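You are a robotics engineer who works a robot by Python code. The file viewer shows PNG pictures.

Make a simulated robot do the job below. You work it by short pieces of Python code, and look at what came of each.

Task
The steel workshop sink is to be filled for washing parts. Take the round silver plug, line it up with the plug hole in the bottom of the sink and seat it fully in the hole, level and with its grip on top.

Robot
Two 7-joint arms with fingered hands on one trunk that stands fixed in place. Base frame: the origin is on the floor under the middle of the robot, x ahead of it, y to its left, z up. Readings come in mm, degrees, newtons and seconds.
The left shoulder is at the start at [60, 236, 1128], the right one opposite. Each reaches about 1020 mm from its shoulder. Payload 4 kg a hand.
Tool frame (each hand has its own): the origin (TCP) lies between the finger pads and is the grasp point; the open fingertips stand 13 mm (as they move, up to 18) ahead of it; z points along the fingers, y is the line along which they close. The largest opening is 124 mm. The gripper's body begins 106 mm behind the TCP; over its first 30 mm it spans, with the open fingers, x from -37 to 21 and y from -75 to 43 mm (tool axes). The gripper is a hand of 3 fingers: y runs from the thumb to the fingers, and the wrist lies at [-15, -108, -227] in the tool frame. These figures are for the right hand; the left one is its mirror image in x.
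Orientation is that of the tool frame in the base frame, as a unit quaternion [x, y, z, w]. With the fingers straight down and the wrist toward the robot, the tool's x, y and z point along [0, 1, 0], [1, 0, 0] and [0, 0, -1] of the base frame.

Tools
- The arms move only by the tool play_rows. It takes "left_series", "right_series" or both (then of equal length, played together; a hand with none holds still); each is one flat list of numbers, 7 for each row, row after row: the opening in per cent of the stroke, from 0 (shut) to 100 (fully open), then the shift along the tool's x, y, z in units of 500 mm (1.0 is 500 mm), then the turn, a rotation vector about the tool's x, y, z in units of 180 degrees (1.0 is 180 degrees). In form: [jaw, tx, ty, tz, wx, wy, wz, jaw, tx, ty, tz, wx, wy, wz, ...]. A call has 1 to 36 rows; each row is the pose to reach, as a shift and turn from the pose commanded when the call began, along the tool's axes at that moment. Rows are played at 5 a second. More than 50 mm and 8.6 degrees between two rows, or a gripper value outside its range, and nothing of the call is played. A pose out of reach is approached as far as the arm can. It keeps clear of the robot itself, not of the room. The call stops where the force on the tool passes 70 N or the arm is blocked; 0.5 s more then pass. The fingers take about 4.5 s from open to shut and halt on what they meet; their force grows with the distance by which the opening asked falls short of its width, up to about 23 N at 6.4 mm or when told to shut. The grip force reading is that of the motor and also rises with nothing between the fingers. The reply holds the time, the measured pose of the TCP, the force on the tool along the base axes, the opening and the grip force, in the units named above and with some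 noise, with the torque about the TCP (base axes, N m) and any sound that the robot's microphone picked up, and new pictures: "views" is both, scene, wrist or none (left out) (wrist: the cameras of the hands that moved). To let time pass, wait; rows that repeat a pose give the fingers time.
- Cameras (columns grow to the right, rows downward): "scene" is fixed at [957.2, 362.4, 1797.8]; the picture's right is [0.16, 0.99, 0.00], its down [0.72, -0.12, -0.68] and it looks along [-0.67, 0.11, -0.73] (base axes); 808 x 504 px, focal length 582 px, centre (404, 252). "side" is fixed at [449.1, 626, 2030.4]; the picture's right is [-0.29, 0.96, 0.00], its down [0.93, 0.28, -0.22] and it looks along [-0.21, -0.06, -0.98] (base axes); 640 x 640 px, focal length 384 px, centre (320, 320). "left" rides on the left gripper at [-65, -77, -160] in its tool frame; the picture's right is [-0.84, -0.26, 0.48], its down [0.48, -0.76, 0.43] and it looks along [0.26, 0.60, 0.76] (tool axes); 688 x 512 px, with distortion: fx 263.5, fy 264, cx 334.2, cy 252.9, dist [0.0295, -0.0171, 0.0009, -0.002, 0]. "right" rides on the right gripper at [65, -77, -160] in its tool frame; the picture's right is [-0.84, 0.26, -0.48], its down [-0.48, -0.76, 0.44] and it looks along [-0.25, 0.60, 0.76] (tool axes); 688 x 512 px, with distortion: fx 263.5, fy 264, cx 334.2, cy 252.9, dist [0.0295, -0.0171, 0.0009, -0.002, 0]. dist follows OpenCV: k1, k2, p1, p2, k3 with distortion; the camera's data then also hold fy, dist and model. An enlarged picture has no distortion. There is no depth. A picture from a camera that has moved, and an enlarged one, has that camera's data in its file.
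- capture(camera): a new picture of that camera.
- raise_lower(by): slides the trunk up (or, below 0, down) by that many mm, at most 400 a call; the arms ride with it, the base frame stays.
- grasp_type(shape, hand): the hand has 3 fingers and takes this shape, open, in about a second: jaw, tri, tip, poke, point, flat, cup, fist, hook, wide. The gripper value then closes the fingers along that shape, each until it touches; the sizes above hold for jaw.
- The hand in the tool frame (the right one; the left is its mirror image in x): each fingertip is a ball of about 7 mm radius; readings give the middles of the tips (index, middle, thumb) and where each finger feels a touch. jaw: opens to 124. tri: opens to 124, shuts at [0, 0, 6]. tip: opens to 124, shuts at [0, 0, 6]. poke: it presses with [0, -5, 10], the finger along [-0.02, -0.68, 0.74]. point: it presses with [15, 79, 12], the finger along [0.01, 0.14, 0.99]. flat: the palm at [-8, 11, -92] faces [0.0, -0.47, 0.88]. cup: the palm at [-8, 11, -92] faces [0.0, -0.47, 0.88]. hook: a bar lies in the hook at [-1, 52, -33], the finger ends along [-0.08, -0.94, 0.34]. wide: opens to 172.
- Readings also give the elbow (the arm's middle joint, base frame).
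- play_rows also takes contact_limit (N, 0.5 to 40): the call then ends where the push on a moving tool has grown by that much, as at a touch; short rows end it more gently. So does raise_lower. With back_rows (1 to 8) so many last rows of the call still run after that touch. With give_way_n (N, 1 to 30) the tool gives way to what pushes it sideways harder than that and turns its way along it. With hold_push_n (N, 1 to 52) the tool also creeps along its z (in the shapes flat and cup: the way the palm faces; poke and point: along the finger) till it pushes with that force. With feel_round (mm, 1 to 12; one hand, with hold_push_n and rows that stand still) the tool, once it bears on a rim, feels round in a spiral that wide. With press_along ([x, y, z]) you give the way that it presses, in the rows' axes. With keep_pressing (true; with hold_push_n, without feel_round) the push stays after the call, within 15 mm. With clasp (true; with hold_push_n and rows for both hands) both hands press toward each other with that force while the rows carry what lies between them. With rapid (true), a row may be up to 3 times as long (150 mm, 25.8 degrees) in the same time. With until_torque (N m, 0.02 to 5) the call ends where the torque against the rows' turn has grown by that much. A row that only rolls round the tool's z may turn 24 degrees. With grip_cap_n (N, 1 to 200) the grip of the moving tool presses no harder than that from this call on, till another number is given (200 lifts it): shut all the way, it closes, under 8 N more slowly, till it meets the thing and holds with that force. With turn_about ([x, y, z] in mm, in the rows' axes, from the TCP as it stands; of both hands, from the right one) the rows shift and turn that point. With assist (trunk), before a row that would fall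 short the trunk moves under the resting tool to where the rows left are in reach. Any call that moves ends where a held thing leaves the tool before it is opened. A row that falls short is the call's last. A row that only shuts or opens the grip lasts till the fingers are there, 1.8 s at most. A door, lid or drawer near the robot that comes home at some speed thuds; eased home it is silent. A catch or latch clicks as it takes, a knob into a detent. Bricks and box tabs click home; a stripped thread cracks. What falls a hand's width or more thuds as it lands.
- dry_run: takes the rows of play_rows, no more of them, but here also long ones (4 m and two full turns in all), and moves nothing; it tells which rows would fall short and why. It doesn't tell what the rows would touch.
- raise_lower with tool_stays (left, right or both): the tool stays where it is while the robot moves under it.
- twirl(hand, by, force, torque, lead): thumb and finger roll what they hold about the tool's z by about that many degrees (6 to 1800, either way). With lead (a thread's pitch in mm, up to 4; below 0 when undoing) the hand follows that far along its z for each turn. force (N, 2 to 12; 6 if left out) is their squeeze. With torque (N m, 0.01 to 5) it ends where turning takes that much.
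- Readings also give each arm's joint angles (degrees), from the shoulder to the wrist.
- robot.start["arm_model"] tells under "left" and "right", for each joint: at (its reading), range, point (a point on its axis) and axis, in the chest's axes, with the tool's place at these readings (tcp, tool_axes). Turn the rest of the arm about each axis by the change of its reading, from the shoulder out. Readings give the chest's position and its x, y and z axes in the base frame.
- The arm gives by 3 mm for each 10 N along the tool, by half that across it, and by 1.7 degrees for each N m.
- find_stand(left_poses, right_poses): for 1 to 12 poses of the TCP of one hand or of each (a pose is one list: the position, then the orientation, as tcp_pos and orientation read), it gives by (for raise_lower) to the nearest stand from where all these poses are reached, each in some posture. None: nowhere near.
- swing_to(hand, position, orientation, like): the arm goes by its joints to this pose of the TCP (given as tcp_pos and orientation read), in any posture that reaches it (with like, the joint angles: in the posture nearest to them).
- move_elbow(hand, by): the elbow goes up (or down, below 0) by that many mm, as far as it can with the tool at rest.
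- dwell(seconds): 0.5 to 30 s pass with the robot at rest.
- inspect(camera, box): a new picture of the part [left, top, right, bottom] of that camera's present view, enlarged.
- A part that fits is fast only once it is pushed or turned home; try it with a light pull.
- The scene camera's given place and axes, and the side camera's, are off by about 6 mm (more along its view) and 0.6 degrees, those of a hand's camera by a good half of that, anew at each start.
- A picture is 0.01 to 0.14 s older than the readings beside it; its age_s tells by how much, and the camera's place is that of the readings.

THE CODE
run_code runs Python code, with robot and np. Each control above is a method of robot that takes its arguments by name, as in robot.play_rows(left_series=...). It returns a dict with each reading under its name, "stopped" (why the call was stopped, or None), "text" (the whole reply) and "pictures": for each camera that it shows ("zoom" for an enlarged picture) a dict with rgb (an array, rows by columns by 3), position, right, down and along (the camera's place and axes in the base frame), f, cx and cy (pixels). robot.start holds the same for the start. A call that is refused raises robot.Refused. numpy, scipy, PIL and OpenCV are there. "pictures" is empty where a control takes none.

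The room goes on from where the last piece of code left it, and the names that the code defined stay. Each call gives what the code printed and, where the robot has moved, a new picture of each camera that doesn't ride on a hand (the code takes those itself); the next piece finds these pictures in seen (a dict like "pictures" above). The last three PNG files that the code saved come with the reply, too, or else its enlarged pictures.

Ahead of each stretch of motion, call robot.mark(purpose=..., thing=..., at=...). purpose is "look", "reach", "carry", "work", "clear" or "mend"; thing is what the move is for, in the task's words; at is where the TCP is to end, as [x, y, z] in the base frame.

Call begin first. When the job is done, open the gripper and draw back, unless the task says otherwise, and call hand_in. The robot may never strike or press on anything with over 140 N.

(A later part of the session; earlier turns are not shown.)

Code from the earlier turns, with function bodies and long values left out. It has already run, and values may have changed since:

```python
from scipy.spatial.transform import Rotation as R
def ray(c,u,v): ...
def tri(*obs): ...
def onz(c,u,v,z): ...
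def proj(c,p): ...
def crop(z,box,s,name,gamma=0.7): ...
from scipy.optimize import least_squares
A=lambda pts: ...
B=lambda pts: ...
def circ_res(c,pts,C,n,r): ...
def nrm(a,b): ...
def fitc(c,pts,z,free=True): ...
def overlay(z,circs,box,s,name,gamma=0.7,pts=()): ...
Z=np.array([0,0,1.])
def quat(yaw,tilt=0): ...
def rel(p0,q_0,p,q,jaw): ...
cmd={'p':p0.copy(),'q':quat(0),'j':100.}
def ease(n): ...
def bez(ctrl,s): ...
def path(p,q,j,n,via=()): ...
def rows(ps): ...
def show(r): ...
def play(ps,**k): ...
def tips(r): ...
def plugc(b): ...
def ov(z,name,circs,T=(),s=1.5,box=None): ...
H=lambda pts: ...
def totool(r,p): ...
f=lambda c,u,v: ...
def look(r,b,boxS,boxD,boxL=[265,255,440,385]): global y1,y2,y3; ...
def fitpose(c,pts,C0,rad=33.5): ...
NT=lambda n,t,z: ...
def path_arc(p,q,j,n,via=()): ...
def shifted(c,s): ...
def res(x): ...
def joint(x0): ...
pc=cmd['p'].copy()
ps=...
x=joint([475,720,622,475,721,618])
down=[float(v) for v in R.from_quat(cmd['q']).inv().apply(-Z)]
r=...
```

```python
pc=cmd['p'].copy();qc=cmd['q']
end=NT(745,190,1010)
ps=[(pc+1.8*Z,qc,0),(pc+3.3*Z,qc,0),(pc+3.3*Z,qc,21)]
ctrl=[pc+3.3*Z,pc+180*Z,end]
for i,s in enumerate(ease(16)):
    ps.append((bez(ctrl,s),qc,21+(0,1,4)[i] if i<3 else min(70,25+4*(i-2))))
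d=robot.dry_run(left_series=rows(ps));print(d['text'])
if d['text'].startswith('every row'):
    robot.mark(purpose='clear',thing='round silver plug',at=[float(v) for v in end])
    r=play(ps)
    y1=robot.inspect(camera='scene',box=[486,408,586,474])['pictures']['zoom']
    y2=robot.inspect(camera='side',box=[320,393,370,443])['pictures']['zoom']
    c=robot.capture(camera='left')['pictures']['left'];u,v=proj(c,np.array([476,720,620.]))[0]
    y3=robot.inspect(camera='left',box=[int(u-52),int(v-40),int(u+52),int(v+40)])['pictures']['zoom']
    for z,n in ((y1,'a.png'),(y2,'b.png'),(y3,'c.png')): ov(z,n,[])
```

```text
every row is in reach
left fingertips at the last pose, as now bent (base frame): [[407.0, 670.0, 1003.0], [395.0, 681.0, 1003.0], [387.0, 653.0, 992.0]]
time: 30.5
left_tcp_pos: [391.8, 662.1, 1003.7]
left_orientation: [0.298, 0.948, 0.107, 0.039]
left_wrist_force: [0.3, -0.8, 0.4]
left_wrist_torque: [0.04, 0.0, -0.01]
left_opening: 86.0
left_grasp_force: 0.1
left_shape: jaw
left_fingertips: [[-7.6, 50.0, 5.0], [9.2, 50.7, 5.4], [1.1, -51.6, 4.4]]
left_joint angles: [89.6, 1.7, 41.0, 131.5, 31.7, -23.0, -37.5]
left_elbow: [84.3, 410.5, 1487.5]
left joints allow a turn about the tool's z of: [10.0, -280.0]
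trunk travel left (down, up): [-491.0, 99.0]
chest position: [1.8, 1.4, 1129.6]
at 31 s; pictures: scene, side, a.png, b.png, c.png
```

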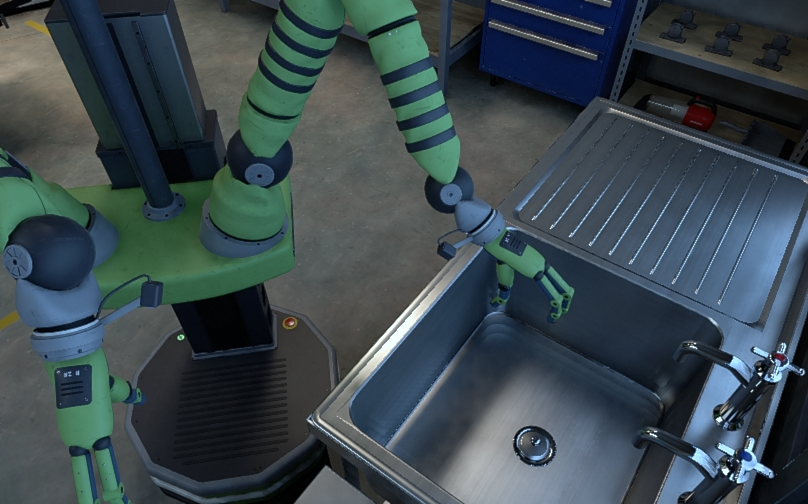

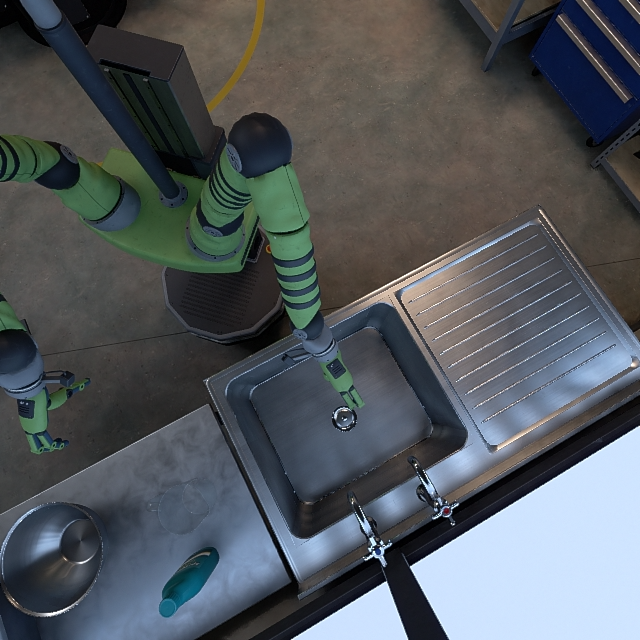

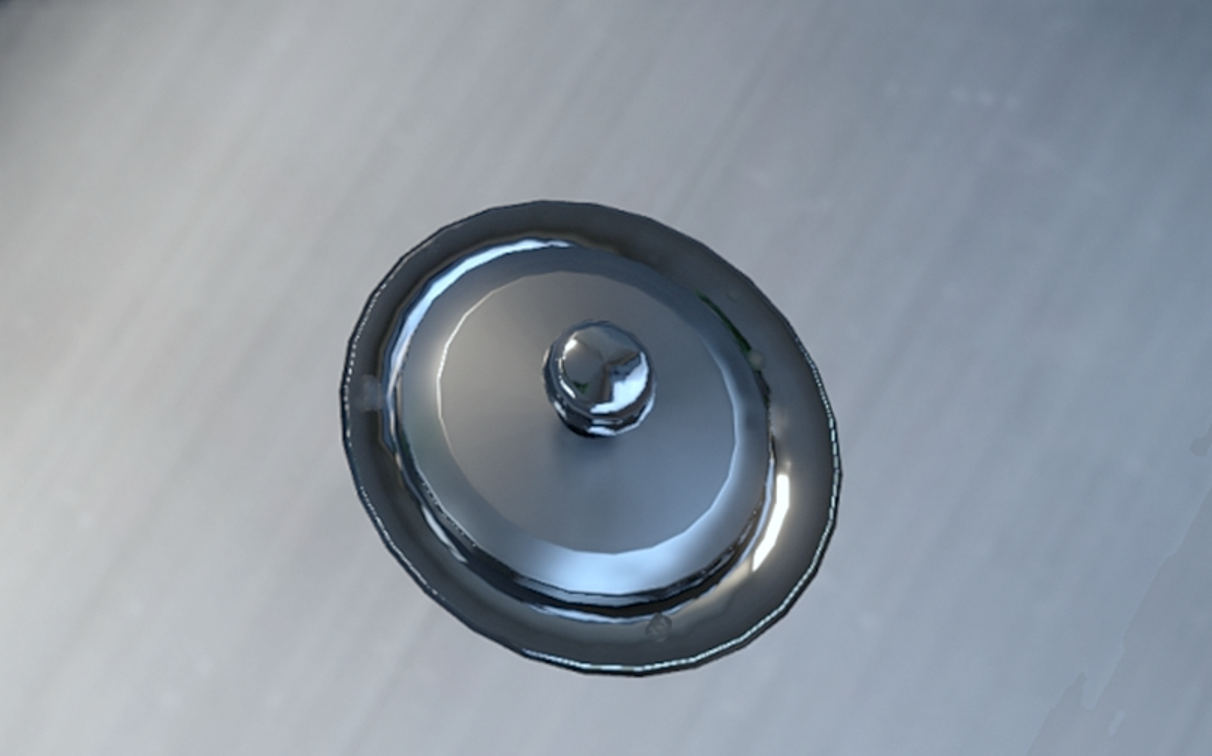

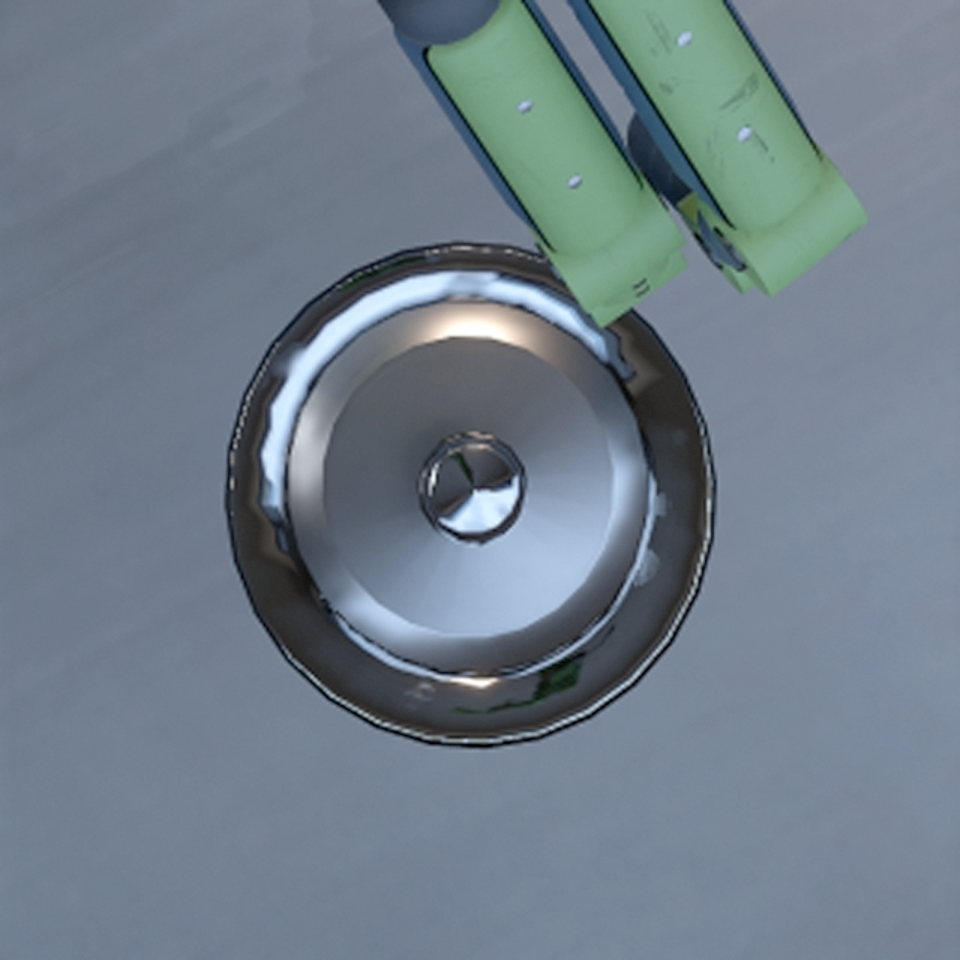

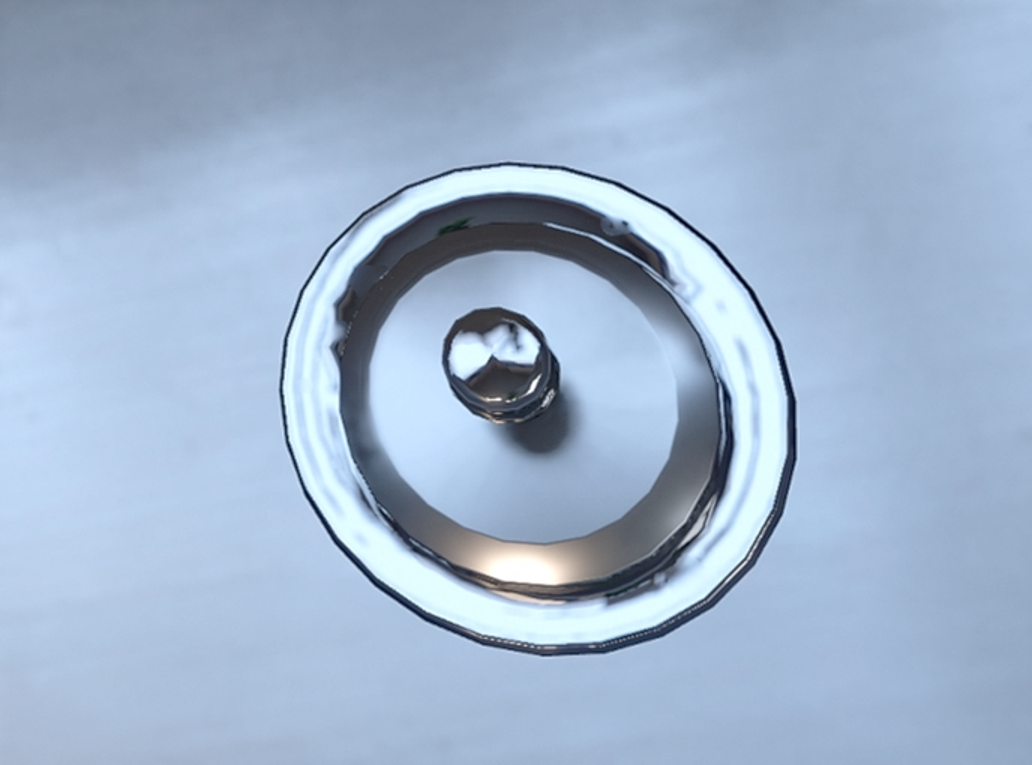

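```python
pS=H([(402,395),(412,343),(436,298),(474,265),(525,248),(585,247),(640,262),(694,290),(738,340),(765,395),(772,450),(765,500),(742,545),(705,577),(660,593),(605,595),(545,583),(490,555),(445,512),(415,460)])
pD=H([(287,480),(298,420),(330,362),(385,318),(450,298),(520,303),(580,334),(625,385),(648,450),(649,515),(626,585),(585,638),(530,670),(465,677),(400,663),(345,624),(305,565)])
pL=H([(340,390),(348,330),(378,278),(430,240),(495,222),(560,227),(620,253),(675,298),(708,355),(720,420),(712,475),(680,535),(630,570),(570,586),(500,580),(440,557),(385,510),(352,455)])
hL=H([(279,385),(290,320),(328,247),(390,195),(450,171),(510,162),(570,168),(630,187),(700,235),(757,300),(787,370),(797,450),(783,510),(750,570),(700,618),(610,652),(540,656),(470,638),(400,603),(335,540),(295,460)])
x=joint([475,720,622,475,721,618])
k,e=tri(f(shifted(y3,x[10:13]),492,354),f(shifted(y1,x[13:16]),606,366),f(shifted(y2,x[16:19]),472,488))
print('knob top - rim centre',k-x[:3],e)
```

```text
plug [473.24 719.74 621.09] hole [474.43 720.49 617.53] diff [ 1.19  0.75 -3.56] radii [33.84 45.65] tilt [-0.18  0.54] [-0.37  0.18  0.91 -0.4   0.58 -3.76  4.98 -2.74 -7.42] 1.2416427859710994
knob top - rim centre [ 0.04 -0.53 22.39] [0.5, 0.3, 0.5]
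at 31 s; pictures: none, as the robot has not moved
```

Request:
hand_in()

```text
Handed in.
```

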